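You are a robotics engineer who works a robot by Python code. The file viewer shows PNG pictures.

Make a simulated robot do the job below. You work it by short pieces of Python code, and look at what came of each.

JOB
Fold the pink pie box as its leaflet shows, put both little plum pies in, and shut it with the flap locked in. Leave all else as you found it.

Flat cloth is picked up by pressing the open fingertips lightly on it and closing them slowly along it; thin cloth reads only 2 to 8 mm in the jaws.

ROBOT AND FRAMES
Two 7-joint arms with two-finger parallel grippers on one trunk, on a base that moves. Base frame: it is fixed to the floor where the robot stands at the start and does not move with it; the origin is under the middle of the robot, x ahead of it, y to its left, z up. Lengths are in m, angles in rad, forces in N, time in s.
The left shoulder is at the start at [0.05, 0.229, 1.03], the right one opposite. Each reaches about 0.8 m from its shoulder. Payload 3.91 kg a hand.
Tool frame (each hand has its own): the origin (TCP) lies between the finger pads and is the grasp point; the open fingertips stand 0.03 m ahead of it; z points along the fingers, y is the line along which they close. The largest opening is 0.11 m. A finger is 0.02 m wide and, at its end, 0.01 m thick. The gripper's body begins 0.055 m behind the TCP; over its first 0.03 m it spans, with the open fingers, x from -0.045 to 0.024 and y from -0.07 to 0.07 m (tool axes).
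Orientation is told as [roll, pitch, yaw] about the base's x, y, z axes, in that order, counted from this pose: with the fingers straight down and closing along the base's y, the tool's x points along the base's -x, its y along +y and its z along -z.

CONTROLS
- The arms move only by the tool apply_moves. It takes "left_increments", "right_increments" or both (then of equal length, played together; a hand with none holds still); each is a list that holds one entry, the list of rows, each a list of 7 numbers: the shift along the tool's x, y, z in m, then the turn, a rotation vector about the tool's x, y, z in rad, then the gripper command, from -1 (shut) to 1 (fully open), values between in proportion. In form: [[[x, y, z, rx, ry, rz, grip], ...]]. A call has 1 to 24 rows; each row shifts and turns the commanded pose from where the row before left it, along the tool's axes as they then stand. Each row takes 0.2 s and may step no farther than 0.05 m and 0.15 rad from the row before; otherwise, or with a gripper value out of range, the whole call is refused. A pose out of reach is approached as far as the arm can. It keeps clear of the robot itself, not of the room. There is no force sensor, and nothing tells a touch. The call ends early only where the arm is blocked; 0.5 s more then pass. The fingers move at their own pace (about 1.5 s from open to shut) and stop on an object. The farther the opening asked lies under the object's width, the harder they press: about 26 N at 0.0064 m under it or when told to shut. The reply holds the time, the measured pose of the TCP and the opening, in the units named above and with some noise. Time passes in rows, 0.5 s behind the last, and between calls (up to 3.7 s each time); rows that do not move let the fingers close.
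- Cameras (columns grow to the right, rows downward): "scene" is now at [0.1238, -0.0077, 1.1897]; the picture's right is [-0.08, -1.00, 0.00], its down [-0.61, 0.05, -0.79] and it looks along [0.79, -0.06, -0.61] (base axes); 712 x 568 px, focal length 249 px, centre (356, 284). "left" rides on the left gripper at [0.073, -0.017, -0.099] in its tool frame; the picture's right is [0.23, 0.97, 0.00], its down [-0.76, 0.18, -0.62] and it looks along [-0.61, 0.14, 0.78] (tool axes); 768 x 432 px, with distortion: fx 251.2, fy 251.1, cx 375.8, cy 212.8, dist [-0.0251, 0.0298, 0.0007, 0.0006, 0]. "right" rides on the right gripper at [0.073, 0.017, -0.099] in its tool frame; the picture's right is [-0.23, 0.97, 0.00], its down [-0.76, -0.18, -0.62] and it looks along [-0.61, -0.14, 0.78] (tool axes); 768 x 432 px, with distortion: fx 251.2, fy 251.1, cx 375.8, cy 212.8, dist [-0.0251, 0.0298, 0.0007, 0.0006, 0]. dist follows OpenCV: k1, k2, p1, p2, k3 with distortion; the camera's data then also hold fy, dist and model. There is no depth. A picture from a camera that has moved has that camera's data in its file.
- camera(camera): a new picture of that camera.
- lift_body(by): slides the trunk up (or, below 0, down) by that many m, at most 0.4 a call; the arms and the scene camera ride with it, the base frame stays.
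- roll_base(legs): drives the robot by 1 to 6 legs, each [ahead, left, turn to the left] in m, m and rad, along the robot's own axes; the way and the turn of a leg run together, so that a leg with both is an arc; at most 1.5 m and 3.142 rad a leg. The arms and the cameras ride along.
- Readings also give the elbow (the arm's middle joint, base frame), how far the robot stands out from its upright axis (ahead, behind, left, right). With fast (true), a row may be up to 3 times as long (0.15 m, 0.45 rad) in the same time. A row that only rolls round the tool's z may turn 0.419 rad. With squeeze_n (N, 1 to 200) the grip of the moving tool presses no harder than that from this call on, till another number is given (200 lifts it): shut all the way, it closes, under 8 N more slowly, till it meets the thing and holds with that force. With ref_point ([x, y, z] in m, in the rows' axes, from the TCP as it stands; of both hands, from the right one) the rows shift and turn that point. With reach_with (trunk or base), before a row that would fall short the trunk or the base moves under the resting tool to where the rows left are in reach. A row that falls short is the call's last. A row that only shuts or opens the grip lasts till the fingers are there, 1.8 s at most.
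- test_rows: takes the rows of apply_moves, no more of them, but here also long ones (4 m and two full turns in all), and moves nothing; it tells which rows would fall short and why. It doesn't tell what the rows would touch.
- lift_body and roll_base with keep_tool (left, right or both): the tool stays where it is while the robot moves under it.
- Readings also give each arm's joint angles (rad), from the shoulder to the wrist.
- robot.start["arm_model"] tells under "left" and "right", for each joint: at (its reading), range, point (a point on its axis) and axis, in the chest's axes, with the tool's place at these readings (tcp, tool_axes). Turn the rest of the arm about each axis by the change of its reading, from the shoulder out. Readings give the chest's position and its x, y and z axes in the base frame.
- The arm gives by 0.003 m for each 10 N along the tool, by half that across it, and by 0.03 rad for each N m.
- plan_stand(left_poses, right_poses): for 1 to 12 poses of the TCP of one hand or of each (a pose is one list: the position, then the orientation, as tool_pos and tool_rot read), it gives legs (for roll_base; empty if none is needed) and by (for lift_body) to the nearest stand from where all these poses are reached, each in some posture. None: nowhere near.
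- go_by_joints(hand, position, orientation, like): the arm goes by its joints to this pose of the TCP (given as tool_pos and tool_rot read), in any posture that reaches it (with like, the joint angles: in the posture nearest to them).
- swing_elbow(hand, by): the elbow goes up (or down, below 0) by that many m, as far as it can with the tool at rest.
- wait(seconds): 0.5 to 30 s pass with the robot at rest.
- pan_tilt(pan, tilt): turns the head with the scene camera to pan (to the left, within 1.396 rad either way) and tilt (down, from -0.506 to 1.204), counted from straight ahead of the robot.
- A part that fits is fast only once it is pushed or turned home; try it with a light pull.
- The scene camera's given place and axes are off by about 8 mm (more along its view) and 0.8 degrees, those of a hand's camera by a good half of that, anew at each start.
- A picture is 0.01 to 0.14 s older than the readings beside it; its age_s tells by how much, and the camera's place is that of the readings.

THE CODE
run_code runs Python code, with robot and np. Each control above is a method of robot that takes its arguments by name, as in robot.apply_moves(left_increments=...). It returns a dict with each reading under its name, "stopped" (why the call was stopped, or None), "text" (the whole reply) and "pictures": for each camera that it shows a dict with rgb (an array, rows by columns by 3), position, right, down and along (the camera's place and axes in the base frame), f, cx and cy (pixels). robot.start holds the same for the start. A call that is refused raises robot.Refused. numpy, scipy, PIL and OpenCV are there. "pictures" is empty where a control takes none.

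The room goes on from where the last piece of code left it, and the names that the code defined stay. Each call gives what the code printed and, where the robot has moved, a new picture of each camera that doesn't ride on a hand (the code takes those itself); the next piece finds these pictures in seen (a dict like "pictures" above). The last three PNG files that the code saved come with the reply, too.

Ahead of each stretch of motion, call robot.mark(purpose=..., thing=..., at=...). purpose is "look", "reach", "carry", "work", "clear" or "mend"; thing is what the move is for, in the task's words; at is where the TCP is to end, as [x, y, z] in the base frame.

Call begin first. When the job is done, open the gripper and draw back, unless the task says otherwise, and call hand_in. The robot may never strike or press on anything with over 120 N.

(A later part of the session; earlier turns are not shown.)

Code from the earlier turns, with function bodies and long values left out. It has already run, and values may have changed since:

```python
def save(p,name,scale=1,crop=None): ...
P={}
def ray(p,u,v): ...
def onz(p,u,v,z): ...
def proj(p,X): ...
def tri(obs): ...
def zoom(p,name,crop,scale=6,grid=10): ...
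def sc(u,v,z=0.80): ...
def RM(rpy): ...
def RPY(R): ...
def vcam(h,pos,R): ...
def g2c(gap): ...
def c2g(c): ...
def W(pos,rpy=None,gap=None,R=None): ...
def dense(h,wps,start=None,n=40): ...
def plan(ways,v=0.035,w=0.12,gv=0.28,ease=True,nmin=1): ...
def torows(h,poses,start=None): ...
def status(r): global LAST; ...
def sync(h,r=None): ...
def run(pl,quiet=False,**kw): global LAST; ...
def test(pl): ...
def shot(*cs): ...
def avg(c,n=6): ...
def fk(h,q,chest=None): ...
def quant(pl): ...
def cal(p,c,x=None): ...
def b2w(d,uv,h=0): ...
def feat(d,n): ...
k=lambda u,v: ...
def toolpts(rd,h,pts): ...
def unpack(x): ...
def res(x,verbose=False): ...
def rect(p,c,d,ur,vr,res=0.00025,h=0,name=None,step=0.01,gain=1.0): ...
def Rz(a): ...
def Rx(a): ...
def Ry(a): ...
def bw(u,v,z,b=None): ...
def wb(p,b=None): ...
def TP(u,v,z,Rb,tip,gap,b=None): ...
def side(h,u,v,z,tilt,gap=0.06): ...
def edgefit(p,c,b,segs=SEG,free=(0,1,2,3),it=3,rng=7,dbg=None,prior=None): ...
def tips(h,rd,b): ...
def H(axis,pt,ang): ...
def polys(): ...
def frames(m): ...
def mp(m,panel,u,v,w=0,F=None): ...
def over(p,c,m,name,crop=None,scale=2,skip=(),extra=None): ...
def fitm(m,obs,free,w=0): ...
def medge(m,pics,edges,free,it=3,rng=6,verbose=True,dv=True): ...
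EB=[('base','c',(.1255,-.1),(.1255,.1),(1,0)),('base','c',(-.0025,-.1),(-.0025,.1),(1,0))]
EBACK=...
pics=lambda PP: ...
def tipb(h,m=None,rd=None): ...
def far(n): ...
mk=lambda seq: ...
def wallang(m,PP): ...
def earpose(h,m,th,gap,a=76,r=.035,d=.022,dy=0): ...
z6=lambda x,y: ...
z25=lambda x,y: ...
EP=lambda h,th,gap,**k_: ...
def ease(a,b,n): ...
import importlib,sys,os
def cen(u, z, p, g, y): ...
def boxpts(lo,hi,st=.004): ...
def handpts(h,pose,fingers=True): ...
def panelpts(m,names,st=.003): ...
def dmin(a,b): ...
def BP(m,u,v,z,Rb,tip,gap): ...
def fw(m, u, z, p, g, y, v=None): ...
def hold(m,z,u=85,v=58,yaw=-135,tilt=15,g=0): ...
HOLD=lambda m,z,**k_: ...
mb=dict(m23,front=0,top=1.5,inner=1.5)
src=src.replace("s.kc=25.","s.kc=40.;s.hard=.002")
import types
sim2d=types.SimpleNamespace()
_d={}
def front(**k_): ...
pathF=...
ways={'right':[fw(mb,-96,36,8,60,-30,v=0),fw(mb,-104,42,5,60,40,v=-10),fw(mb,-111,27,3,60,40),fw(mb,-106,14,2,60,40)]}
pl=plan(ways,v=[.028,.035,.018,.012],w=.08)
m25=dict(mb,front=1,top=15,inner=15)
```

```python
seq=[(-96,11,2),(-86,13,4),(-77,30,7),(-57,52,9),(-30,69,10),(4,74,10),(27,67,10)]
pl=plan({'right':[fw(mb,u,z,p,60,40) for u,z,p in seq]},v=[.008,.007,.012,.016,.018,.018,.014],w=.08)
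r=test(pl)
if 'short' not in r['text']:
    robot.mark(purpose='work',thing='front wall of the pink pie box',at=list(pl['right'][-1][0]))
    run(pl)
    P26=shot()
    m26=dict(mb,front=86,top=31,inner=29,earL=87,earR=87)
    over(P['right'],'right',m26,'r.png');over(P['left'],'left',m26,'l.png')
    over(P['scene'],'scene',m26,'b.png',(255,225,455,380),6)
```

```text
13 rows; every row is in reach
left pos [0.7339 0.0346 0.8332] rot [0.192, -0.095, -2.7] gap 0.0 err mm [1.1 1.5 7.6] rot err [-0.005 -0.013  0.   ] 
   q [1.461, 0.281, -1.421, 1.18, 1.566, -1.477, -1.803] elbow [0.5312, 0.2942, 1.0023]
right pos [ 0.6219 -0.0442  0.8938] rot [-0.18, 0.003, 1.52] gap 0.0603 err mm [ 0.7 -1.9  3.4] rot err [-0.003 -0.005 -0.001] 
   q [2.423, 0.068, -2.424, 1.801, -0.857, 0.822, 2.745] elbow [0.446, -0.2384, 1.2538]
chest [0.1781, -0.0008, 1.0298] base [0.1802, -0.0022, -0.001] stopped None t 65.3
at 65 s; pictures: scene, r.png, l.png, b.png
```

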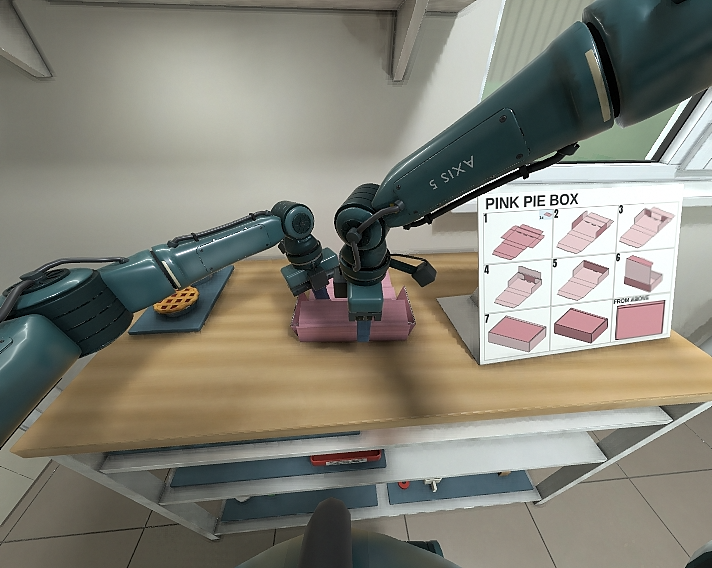

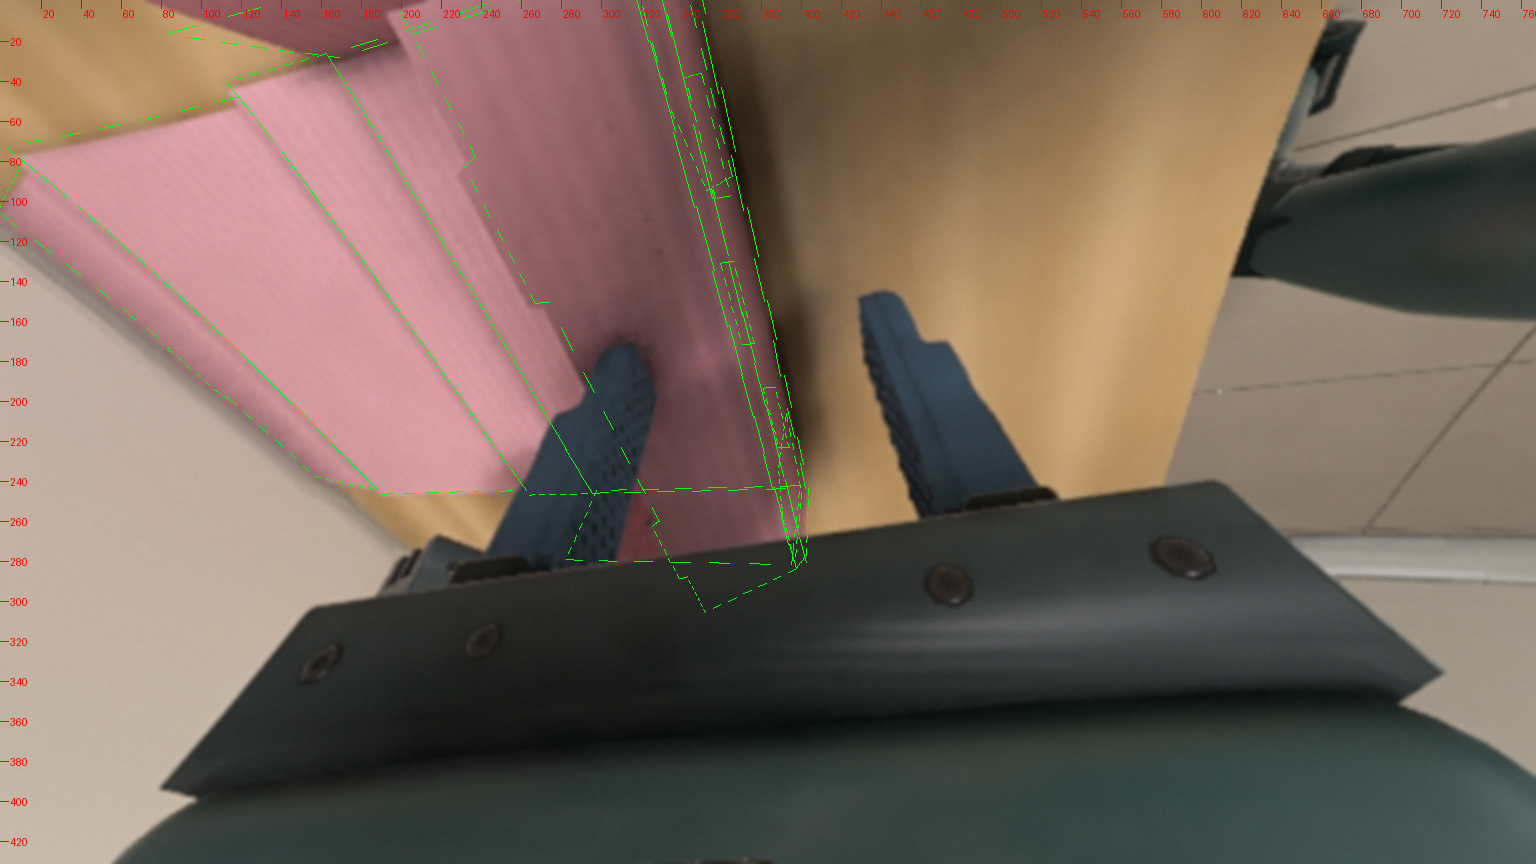

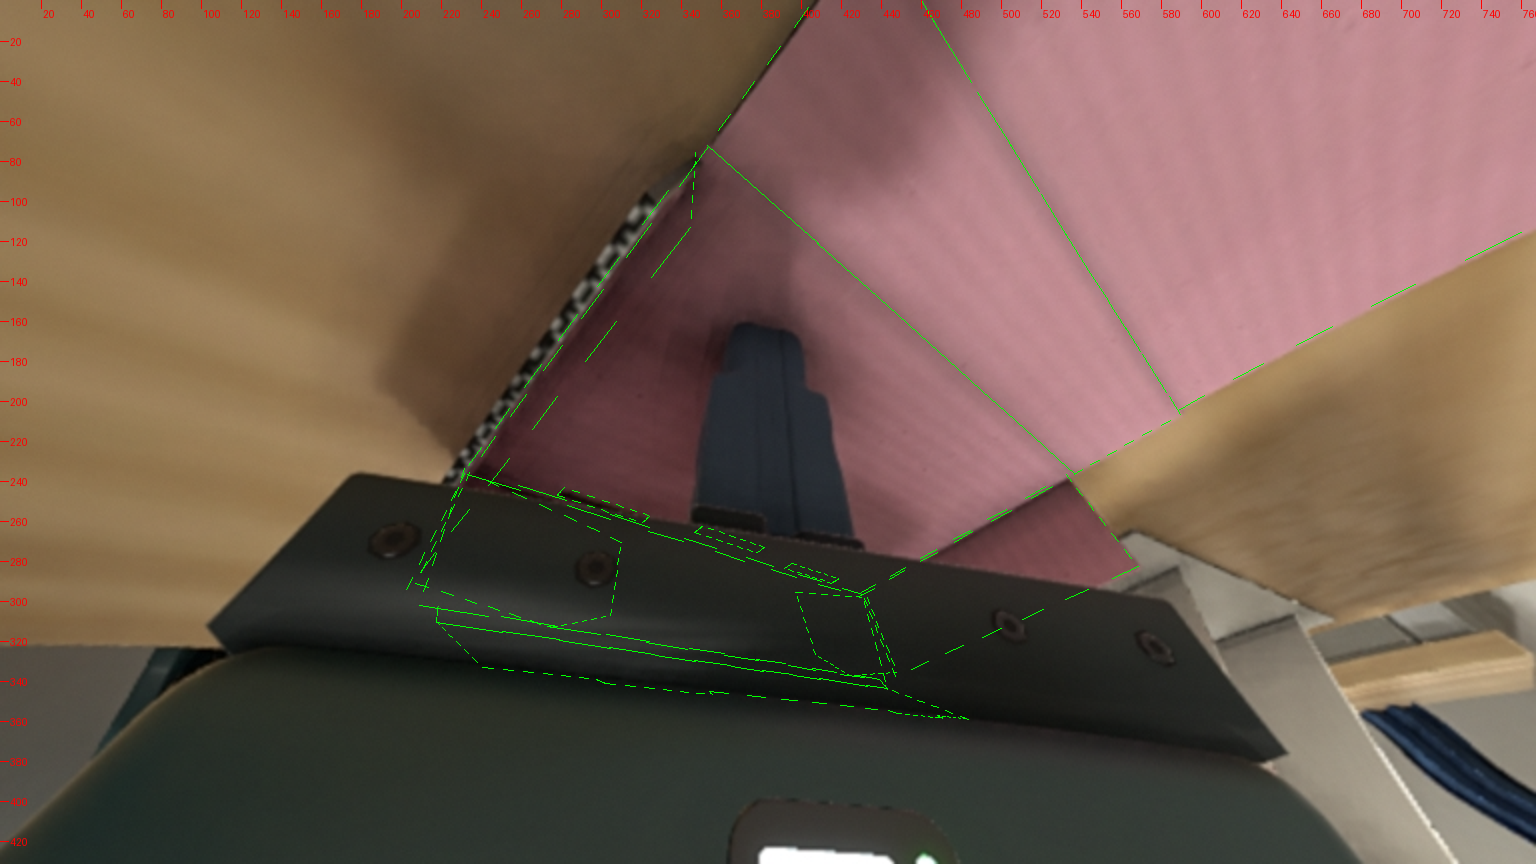

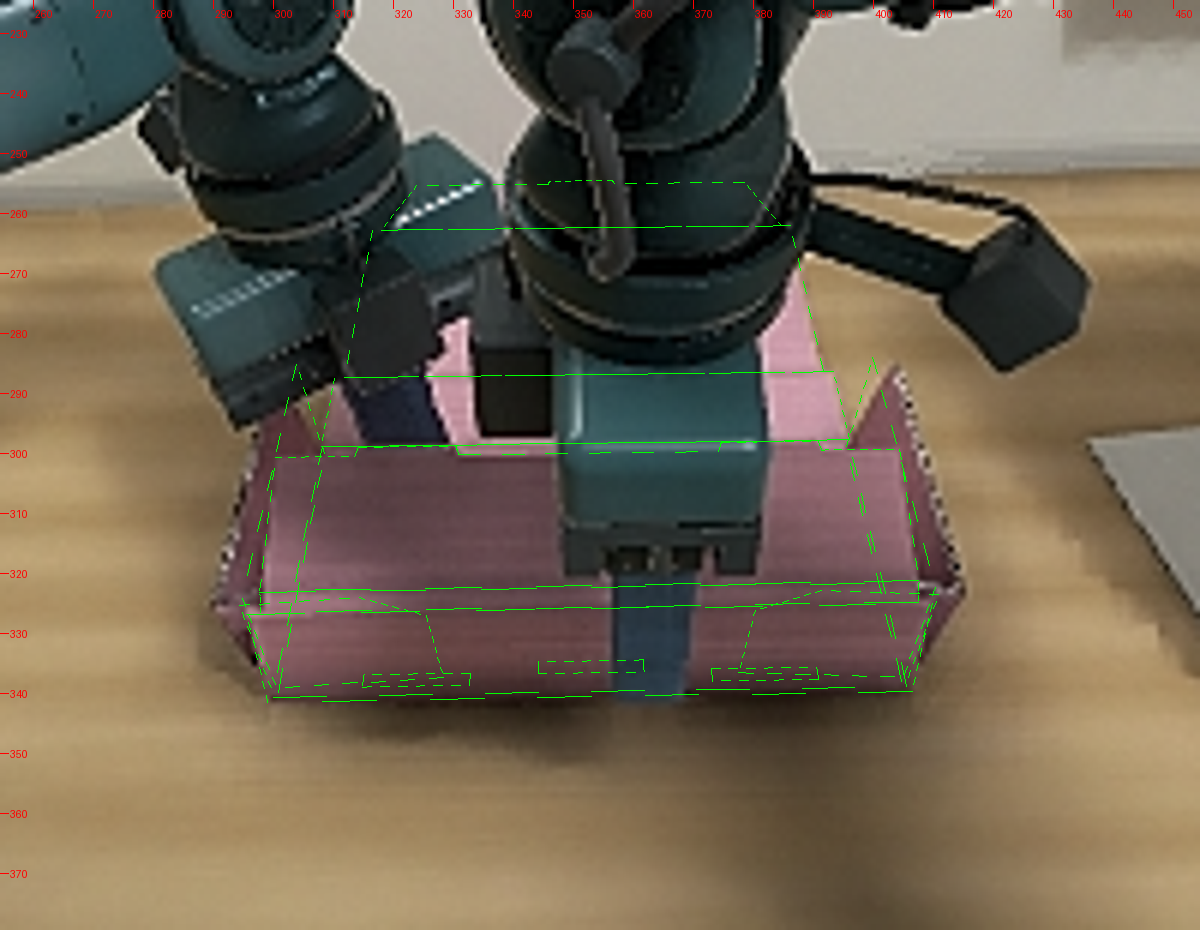

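```python
rows=[(34,62,10,60,40),(41,55,10,60,40),(33,48.5,10,53,26.5),(33,43,10,46,23),(32.5,37,10,39,19.5),(30,30,9,35,17.5)]
pl={'right':[fw(mb,*q) for q in rows]}
r=test(pl)
if 'short' not in r['text']:
    robot.mark(purpose='work',thing='inner wall of the pink pie box',at=list(pl['right'][-1][0]))
    run(pl)
    P27=shot()
    m27=dict(mb,front=88,top=65,inner=52,earL=90,earR=90,sideL=82,sideR=82)
    print(tipb('right',mb))
    over(P['right'],'right',m27,'r.png');over(P['left'],'left',m27,'l.png')
    over(P['scene'],'scene',m27,'b.png',(255,225,455,380),6)
```

```text
6 rows; every row is in reach
left pos [0.7339 0.0352 0.8325] rot [0.196, -0.087, -2.697] gap 0.0 err mm [1.1 2.1 6.9] rot err [-0.005 -0.021  0.004] 
   q [1.459, 0.281, -1.424, 1.178, 1.56, -1.47, -1.806] elbow [0.5318, 0.2937, 0.9999]
right pos [ 0.6462 -0.0443  0.8781] rot [-0.194, -0.001, 1.516] gap 0.034 err mm [-0.6 -0.7 20.4] rot err [-0.001 -0.037 -0.005] 
   q [2.349, 0.049, -2.454, 1.712, -0.88, 0.808, 2.712] elbow [0.4596, -0.2303, 1.2406]
chest [0.1749, -0.0016, 1.0301] base [0.1801, -0.0023, -0.001] stopped None t 66.8
[[29.9, -14.8, 51.1], [-3.5, -14.7, 44.6]]
at 67 s; pictures: scene, r.png, l.png, b.png
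```

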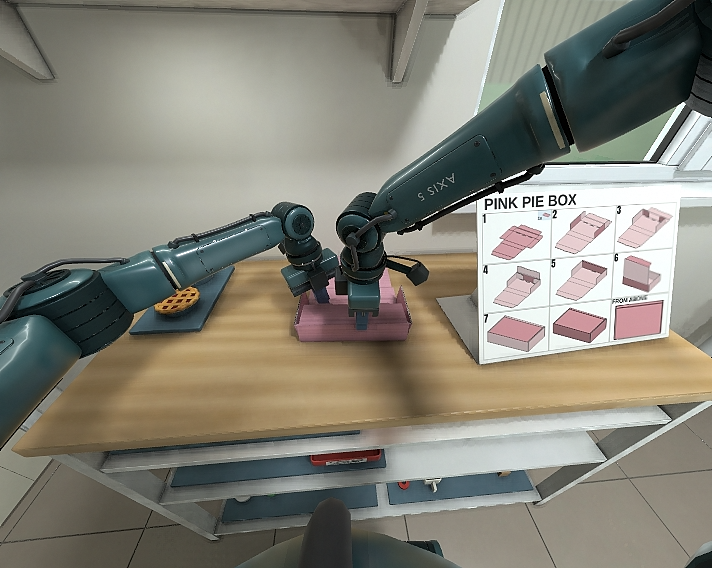

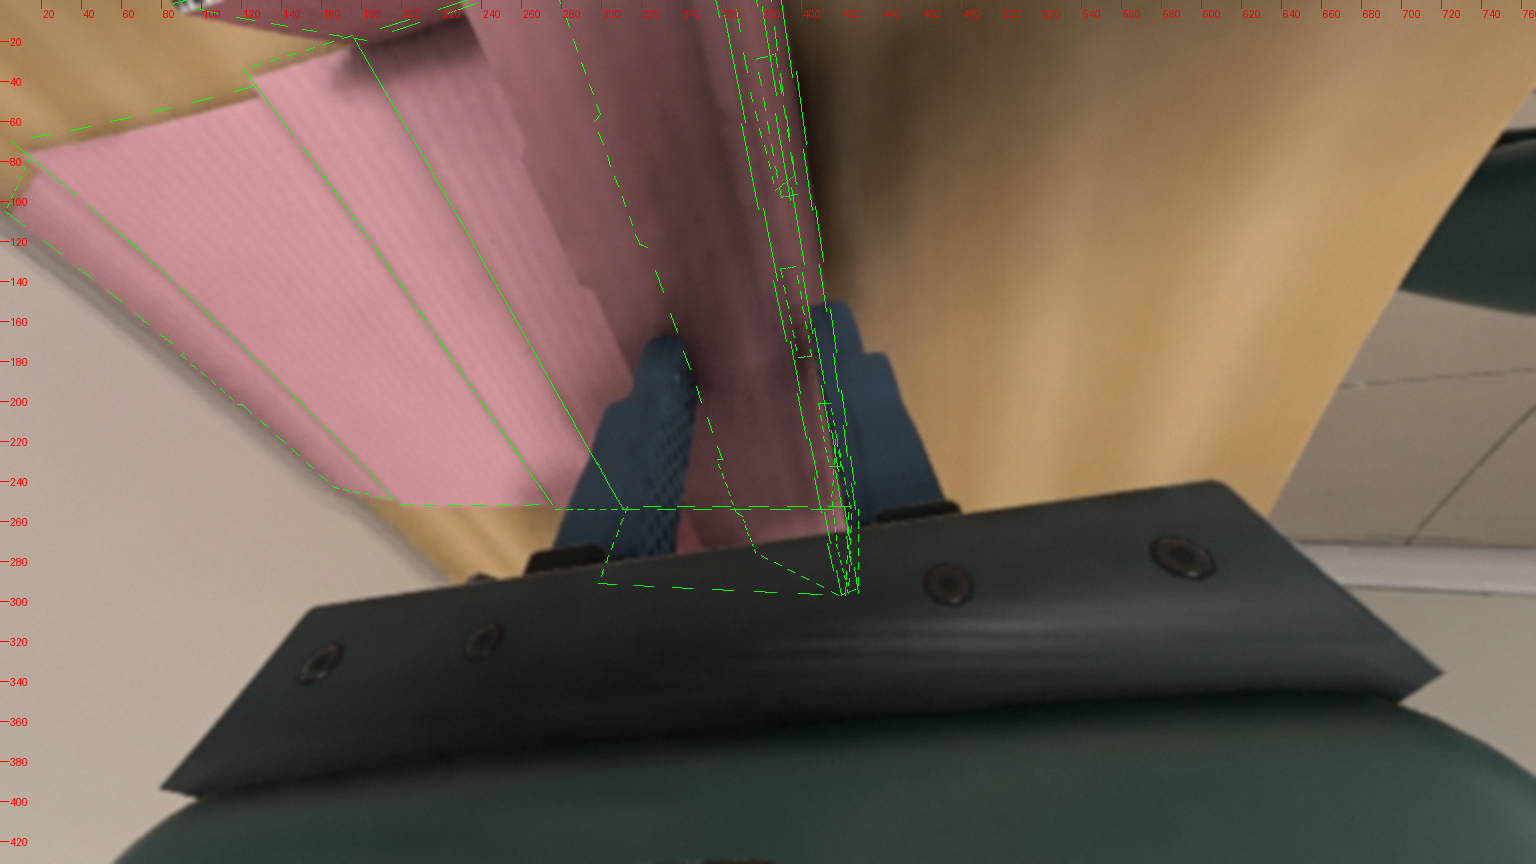

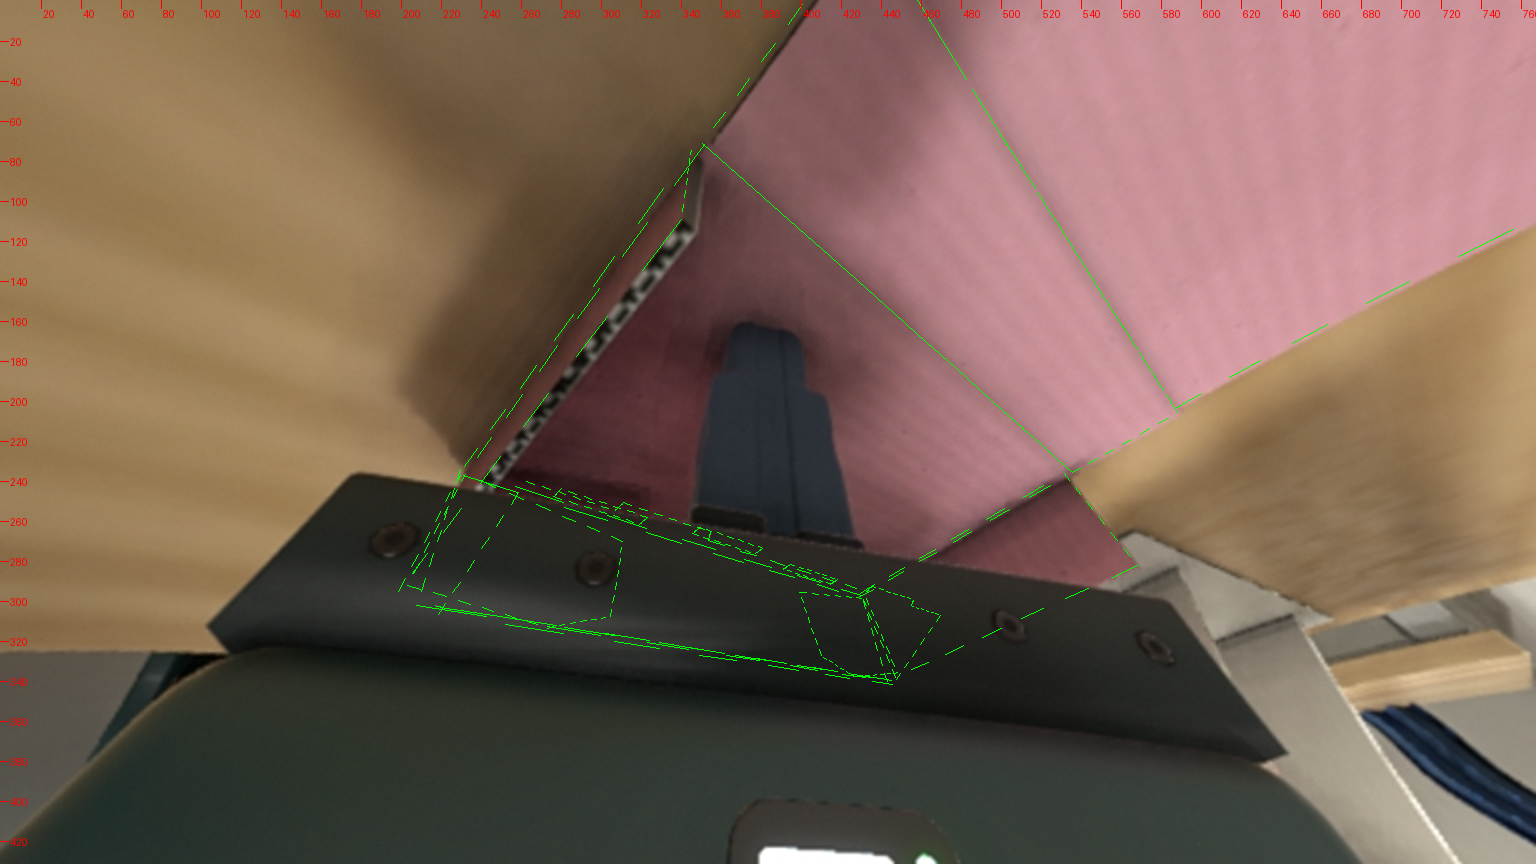

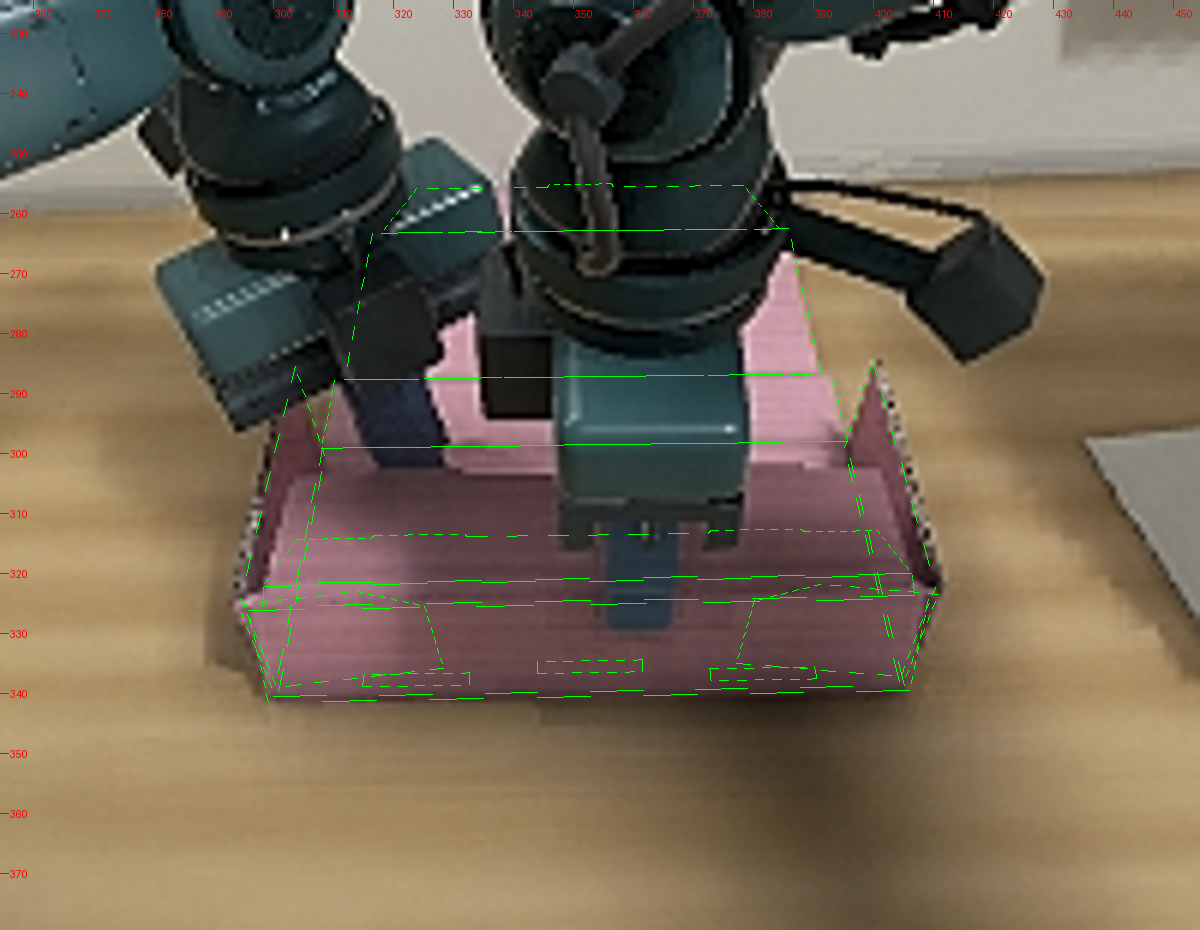

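```python
P27={c:avg(c,3) for c in ['scene','left','right']}
def enh(p,name,crop,scale,g=1.8,gam=.7):
    q=dict(p);a=np.asarray(p['rgb']).astype(float)/255;a=a**gam;mu_=a[crop[1]:crop[3],crop[0]:crop[2]].mean((0,1));q['rgb']=(np.clip((a-mu_)*g+mu_,0,1)*255).astype(np.uint8);zoom(q,name,crop,scale)
enh(P27['right'],'a.png',(180,0,480,290),4,2.2)
enh(P27['scene'],'b.png',(285,275,420,348),10,2)
enh(P27['left'],'c.png',(200,170,420,290),6,2.2)
print(robot.camera(camera='scene')['text'])
```

```text
taken
at 68 s; pictures: a.png, b.png, c.png
```

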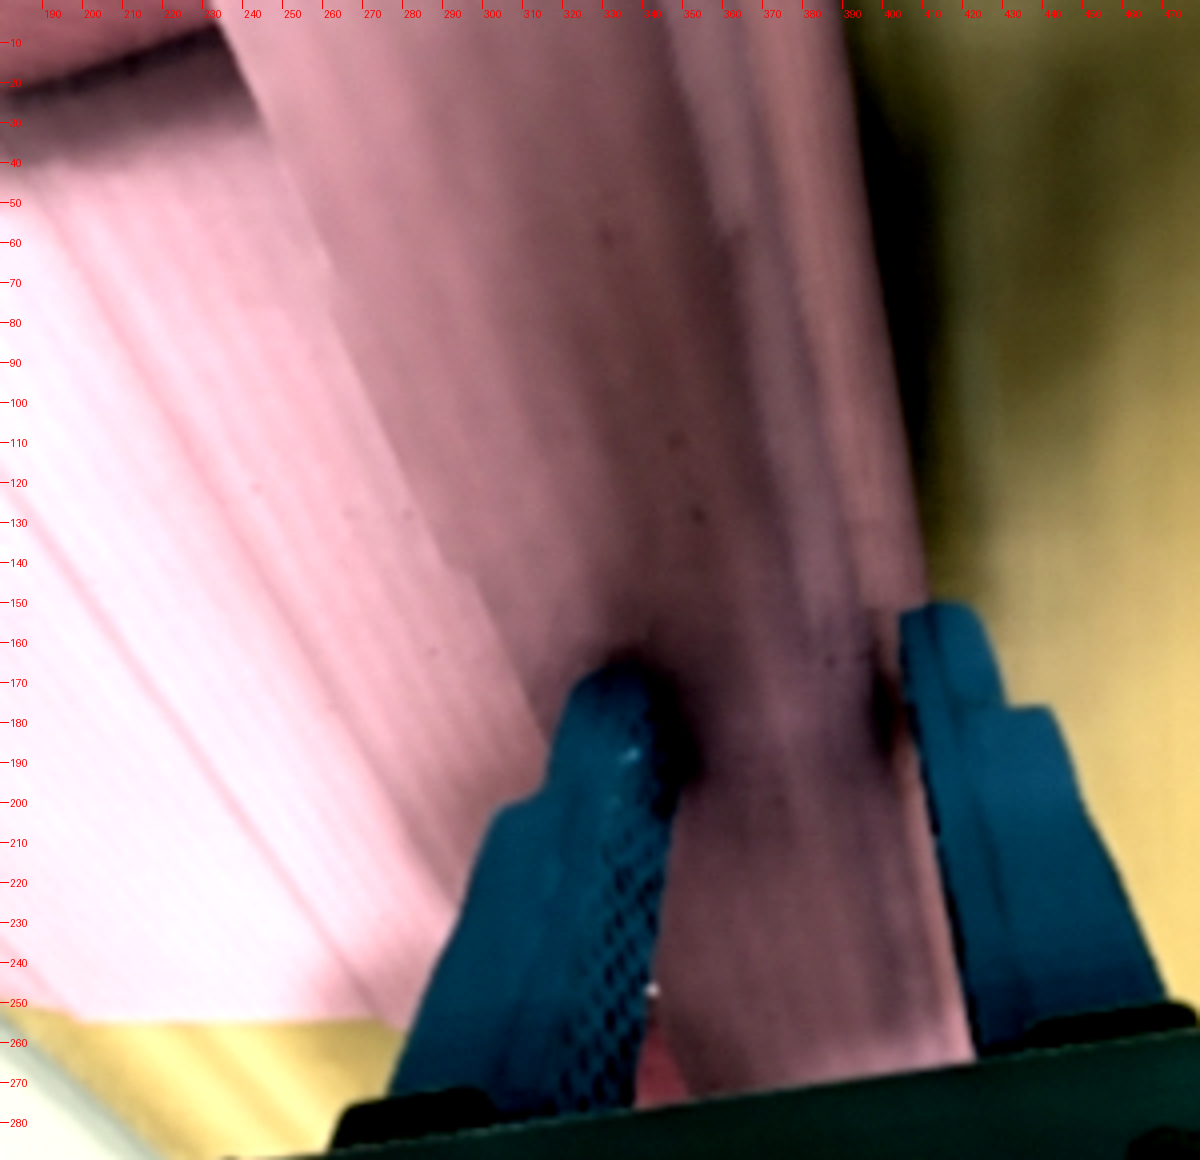

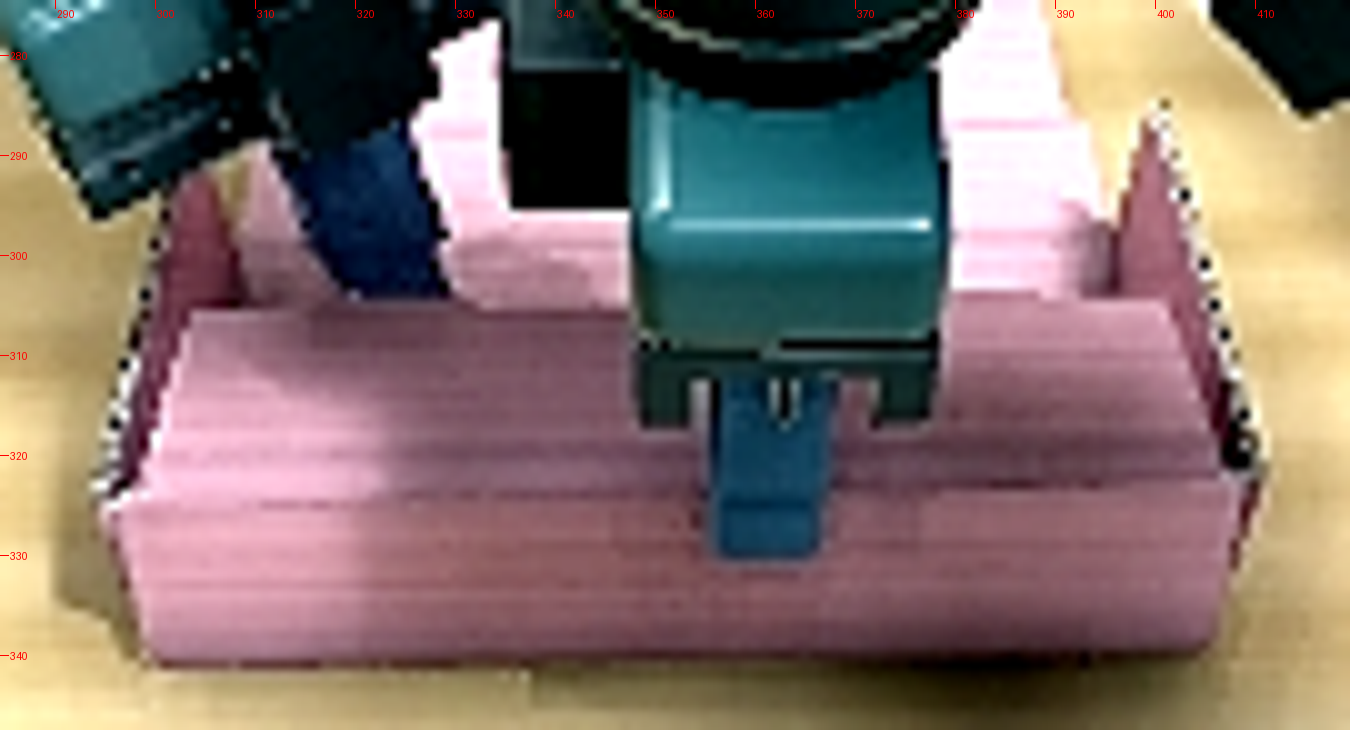

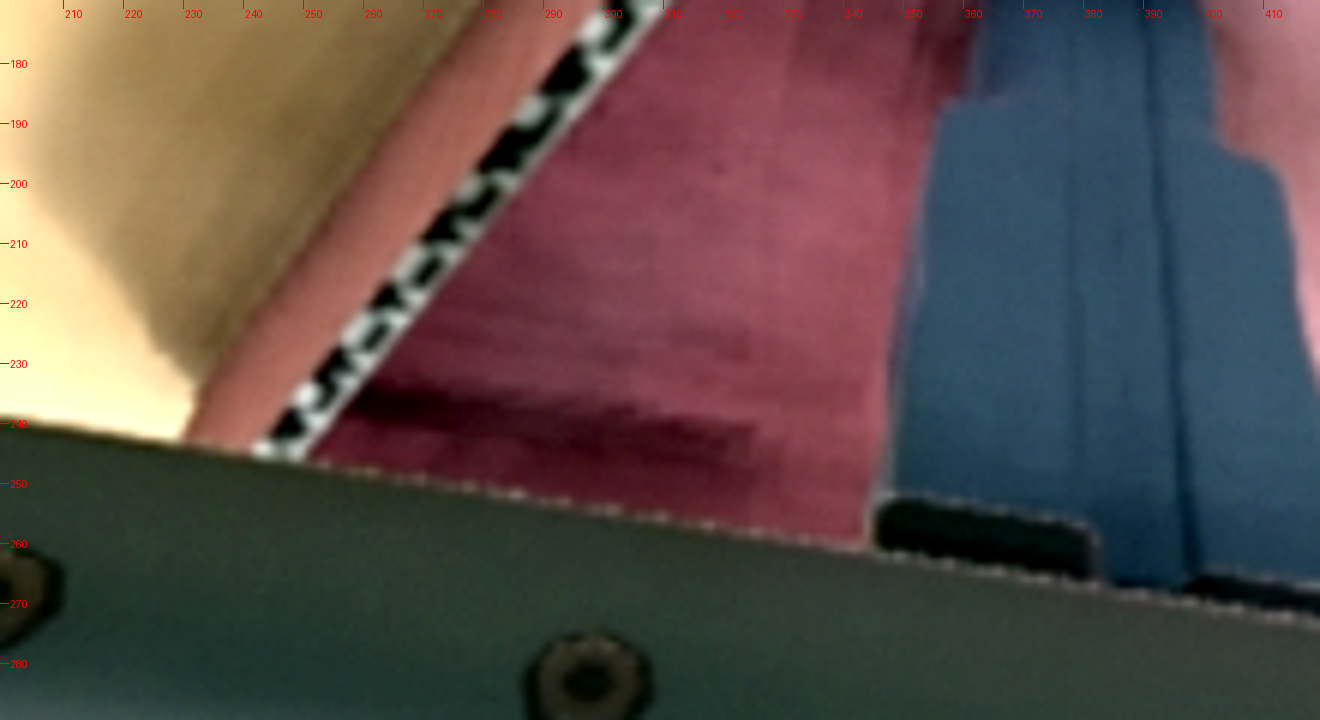

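```python
Sx,Rx_,Lx=P27['scene'],P27['right'],P27['left']
mm=medge(mb,[(Rx_,'right'),(Lx,'left')],EB[:1]+EBACK,['x','y','yaw'])
obs=[(Sx,'scene','front',-.0485,.108,296,325.3),(Sx,'scene','front',-.0485,-.108,407.7,322.7),(Sx,'scene','inner',-.055,.1035,299,320.8),(Sx,'scene','inner',-.055,-.1035,404.3,318.7),
(Sx,'scene','inner',-.098,.101,303.7,305.7),(Sx,'scene','inner',-.098,-.101,400.7,304.5),(Sx,'scene','front',-.0025,.108,299,340.8),(Sx,'scene','front',-.0025,-.108,405.7,339.3),
(Sx,'scene','sideL',.0005,.1517,294.3,323),(Sx,'scene','sideR',.0005,-.1517,409.5,321.3),(Sx,'scene','sideR',.1226,-.1517,400,285),
(Rx_,'right','inner',-.098,-.042,297,143),(Rx_,'right','inner',-.098,-.0755,261,80),(Lx,'left','earL',-.058,.110,325,243)]
m27=fitm(dict(mm,front=90,top=60,inner=35,earL=110,earR=110,sideL=84,sideR=84),obs,['x','y','yaw','front','top','inner','sideL','sideR','earL'])
m27['earR']=m27['earL']
over(Rx_,'right',m27,'r.png',(150,0,500,300),4);over(Lx,'left',m27,'l.png',(200,50,450,300),4)
over(Sx,'scene',m27,'b.png',(285,275,420,348),10)
```

```text
{'x': 0.6401, 'y': -0.0309, 'yaw': -2.8} n 283 med 0.21 offs [[0.3, 4.2, -1.1], [-0.3, -0.2, 0.8]]
{'x': 0.6424, 'y': -0.0279, 'yaw': -2.6, 'front': 90.0, 'top': 81.6, 'inner': 5.4, 'sideL': 82.9, 'sideR': 80.6, 'earL': 118.1} res [-0.5, -0.8, 0.5, -0.4, -0.6, 0.1, 1.0, 0.1, -1.0, -0.7, -0.4, -1.2, -0.2, -0.3, -0.4, -1.1, 0.2, 0.3, 0.6, -0.2, -0.6, -1.6, -2.5, 0.3, 1.9, -6.5, -1.4, -0.1]
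at 68 s; pictures: r.png, l.png, b.png
```

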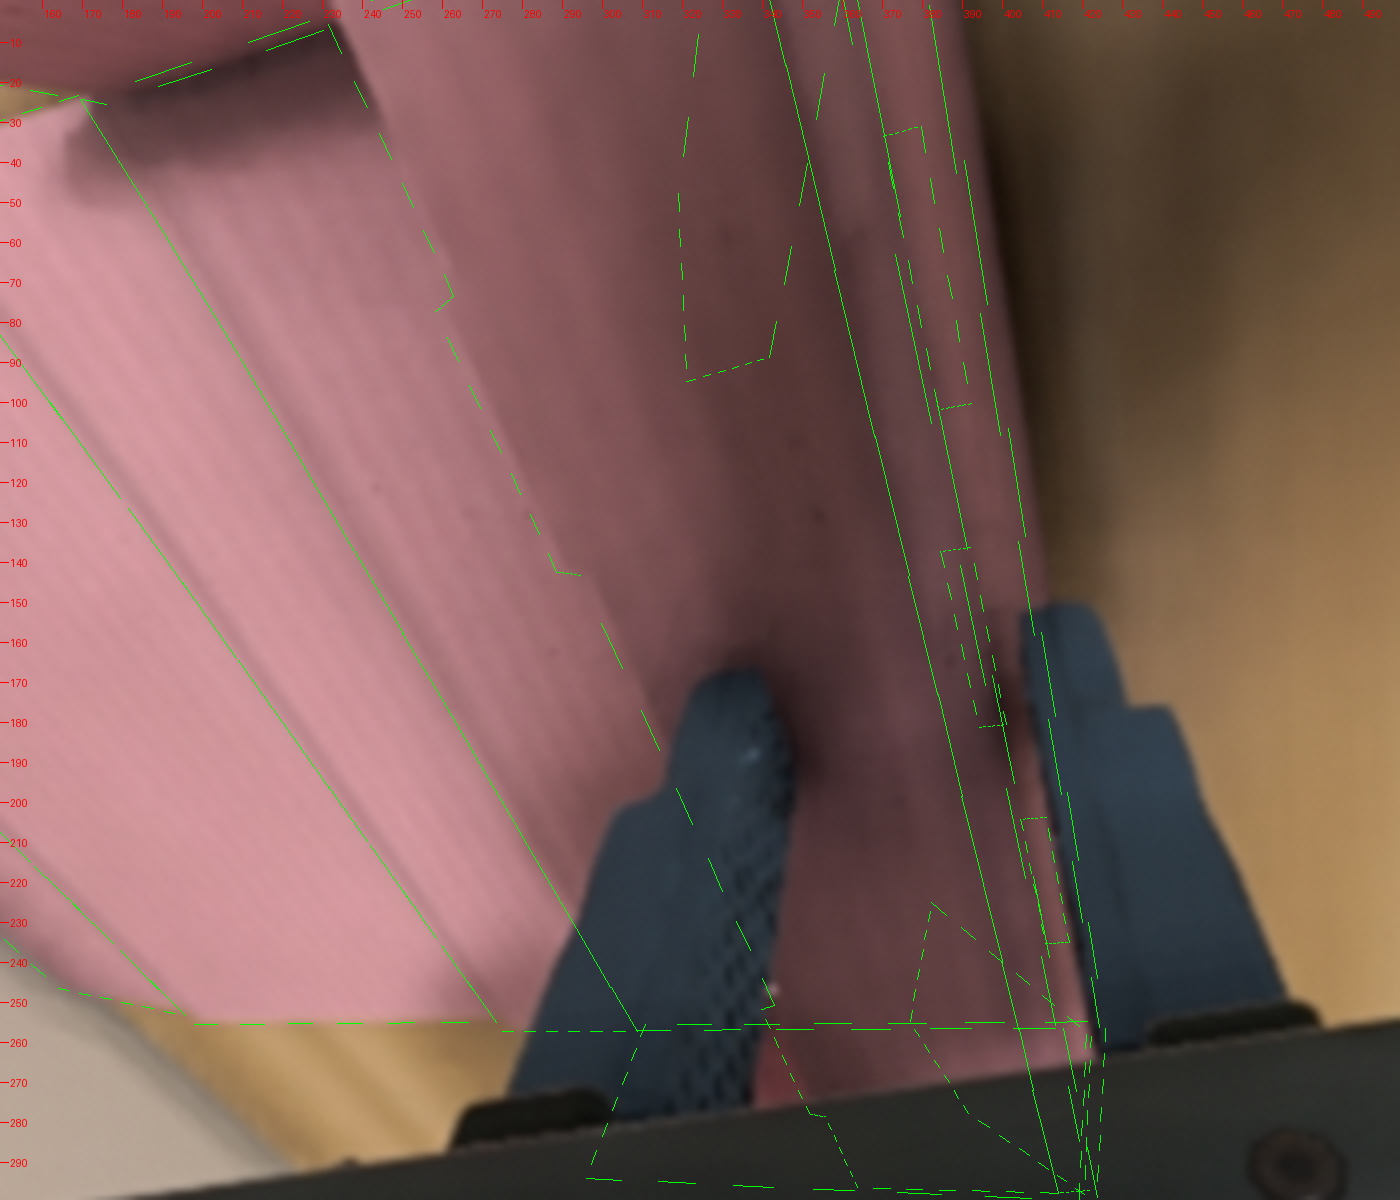

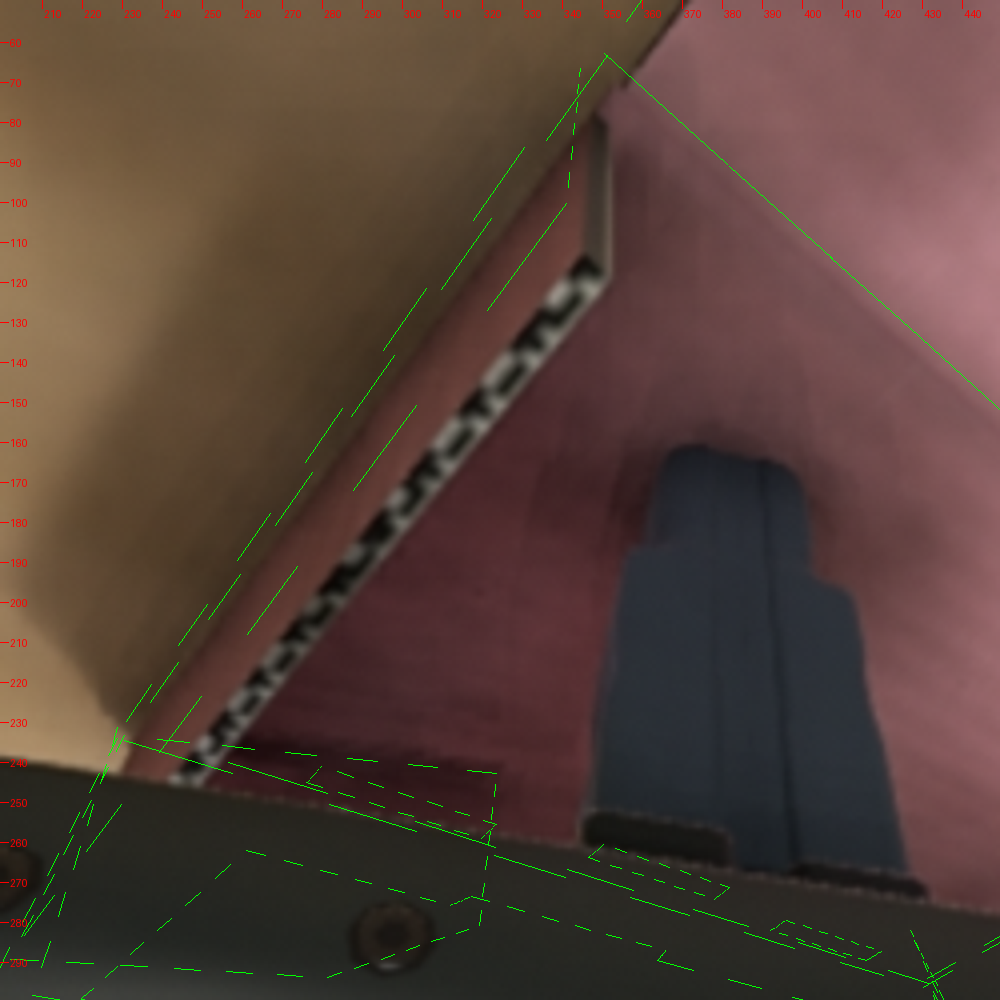

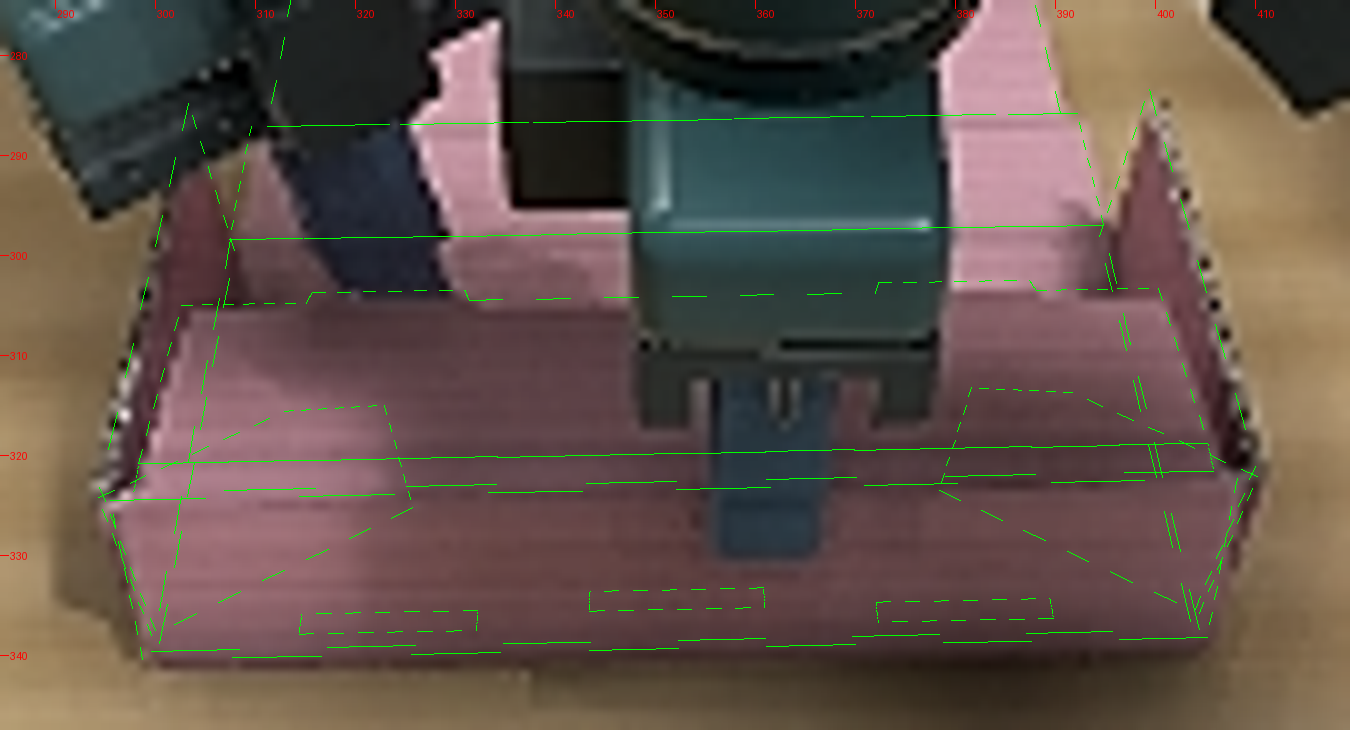

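```python
rows=[(30,38,10,35,17.5),(29.5,48,11,35,17.5),(28,55,13,35,17.5),(26.5,59,14,35,17.5)]
pl={'right':[fw(mb,*q) for q in rows]}
robot.mark(purpose='mend',thing='inner wall and ears of the pink pie box',at=list(pl['right'][-1][0]))
run(pl)
P28={c:avg(c,3) for c in ['scene','left','right']}
print(tipb('right',mb))
m28=dict(m27,x=.641,y=-.0295,front=89,top=50,inner=15,earL=93,earR=93,sideL=85,sideR=83)
over(P['right'],'right',m28,'r.png',(150,0,500,300),4);enh(P['left'],'l.png',(200,50,450,300),4,1.5)
over(P['scene'],'scene',m28,'b.png',(285,275,420,348),10)
```

```text
left pos [0.7341 0.0353 0.8325] rot [0.191, -0.098, -2.7] gap 0.0 err mm [1.3 2.2 6.9] rot err [-0.005 -0.009  0.   ] 
   q [1.461, 0.281, -1.421, 1.18, 1.566, -1.477, -1.803] elbow [0.5316, 0.2959, 1.0008]
right pos [ 0.6412 -0.0432  0.8873] rot [-0.244, 0.005, 1.522] gap 0.0348 err mm [0.1 0.1 2.6] rot err [-0.005  0.001  0.001] 
   q [2.412, 0.031, -2.464, 1.772, -0.908, 0.764, 2.766] elbow [0.4475, -0.226, 1.248]
chest [0.1774, -0.0008, 1.03] base [0.1802, -0.0022, -0.001] stopped None t 69.2
[[26.5, -14.0, 61.6], [-7.2, -14.1, 53.2]]
at 69 s; pictures: scene, r.png, l.png, b.png
```

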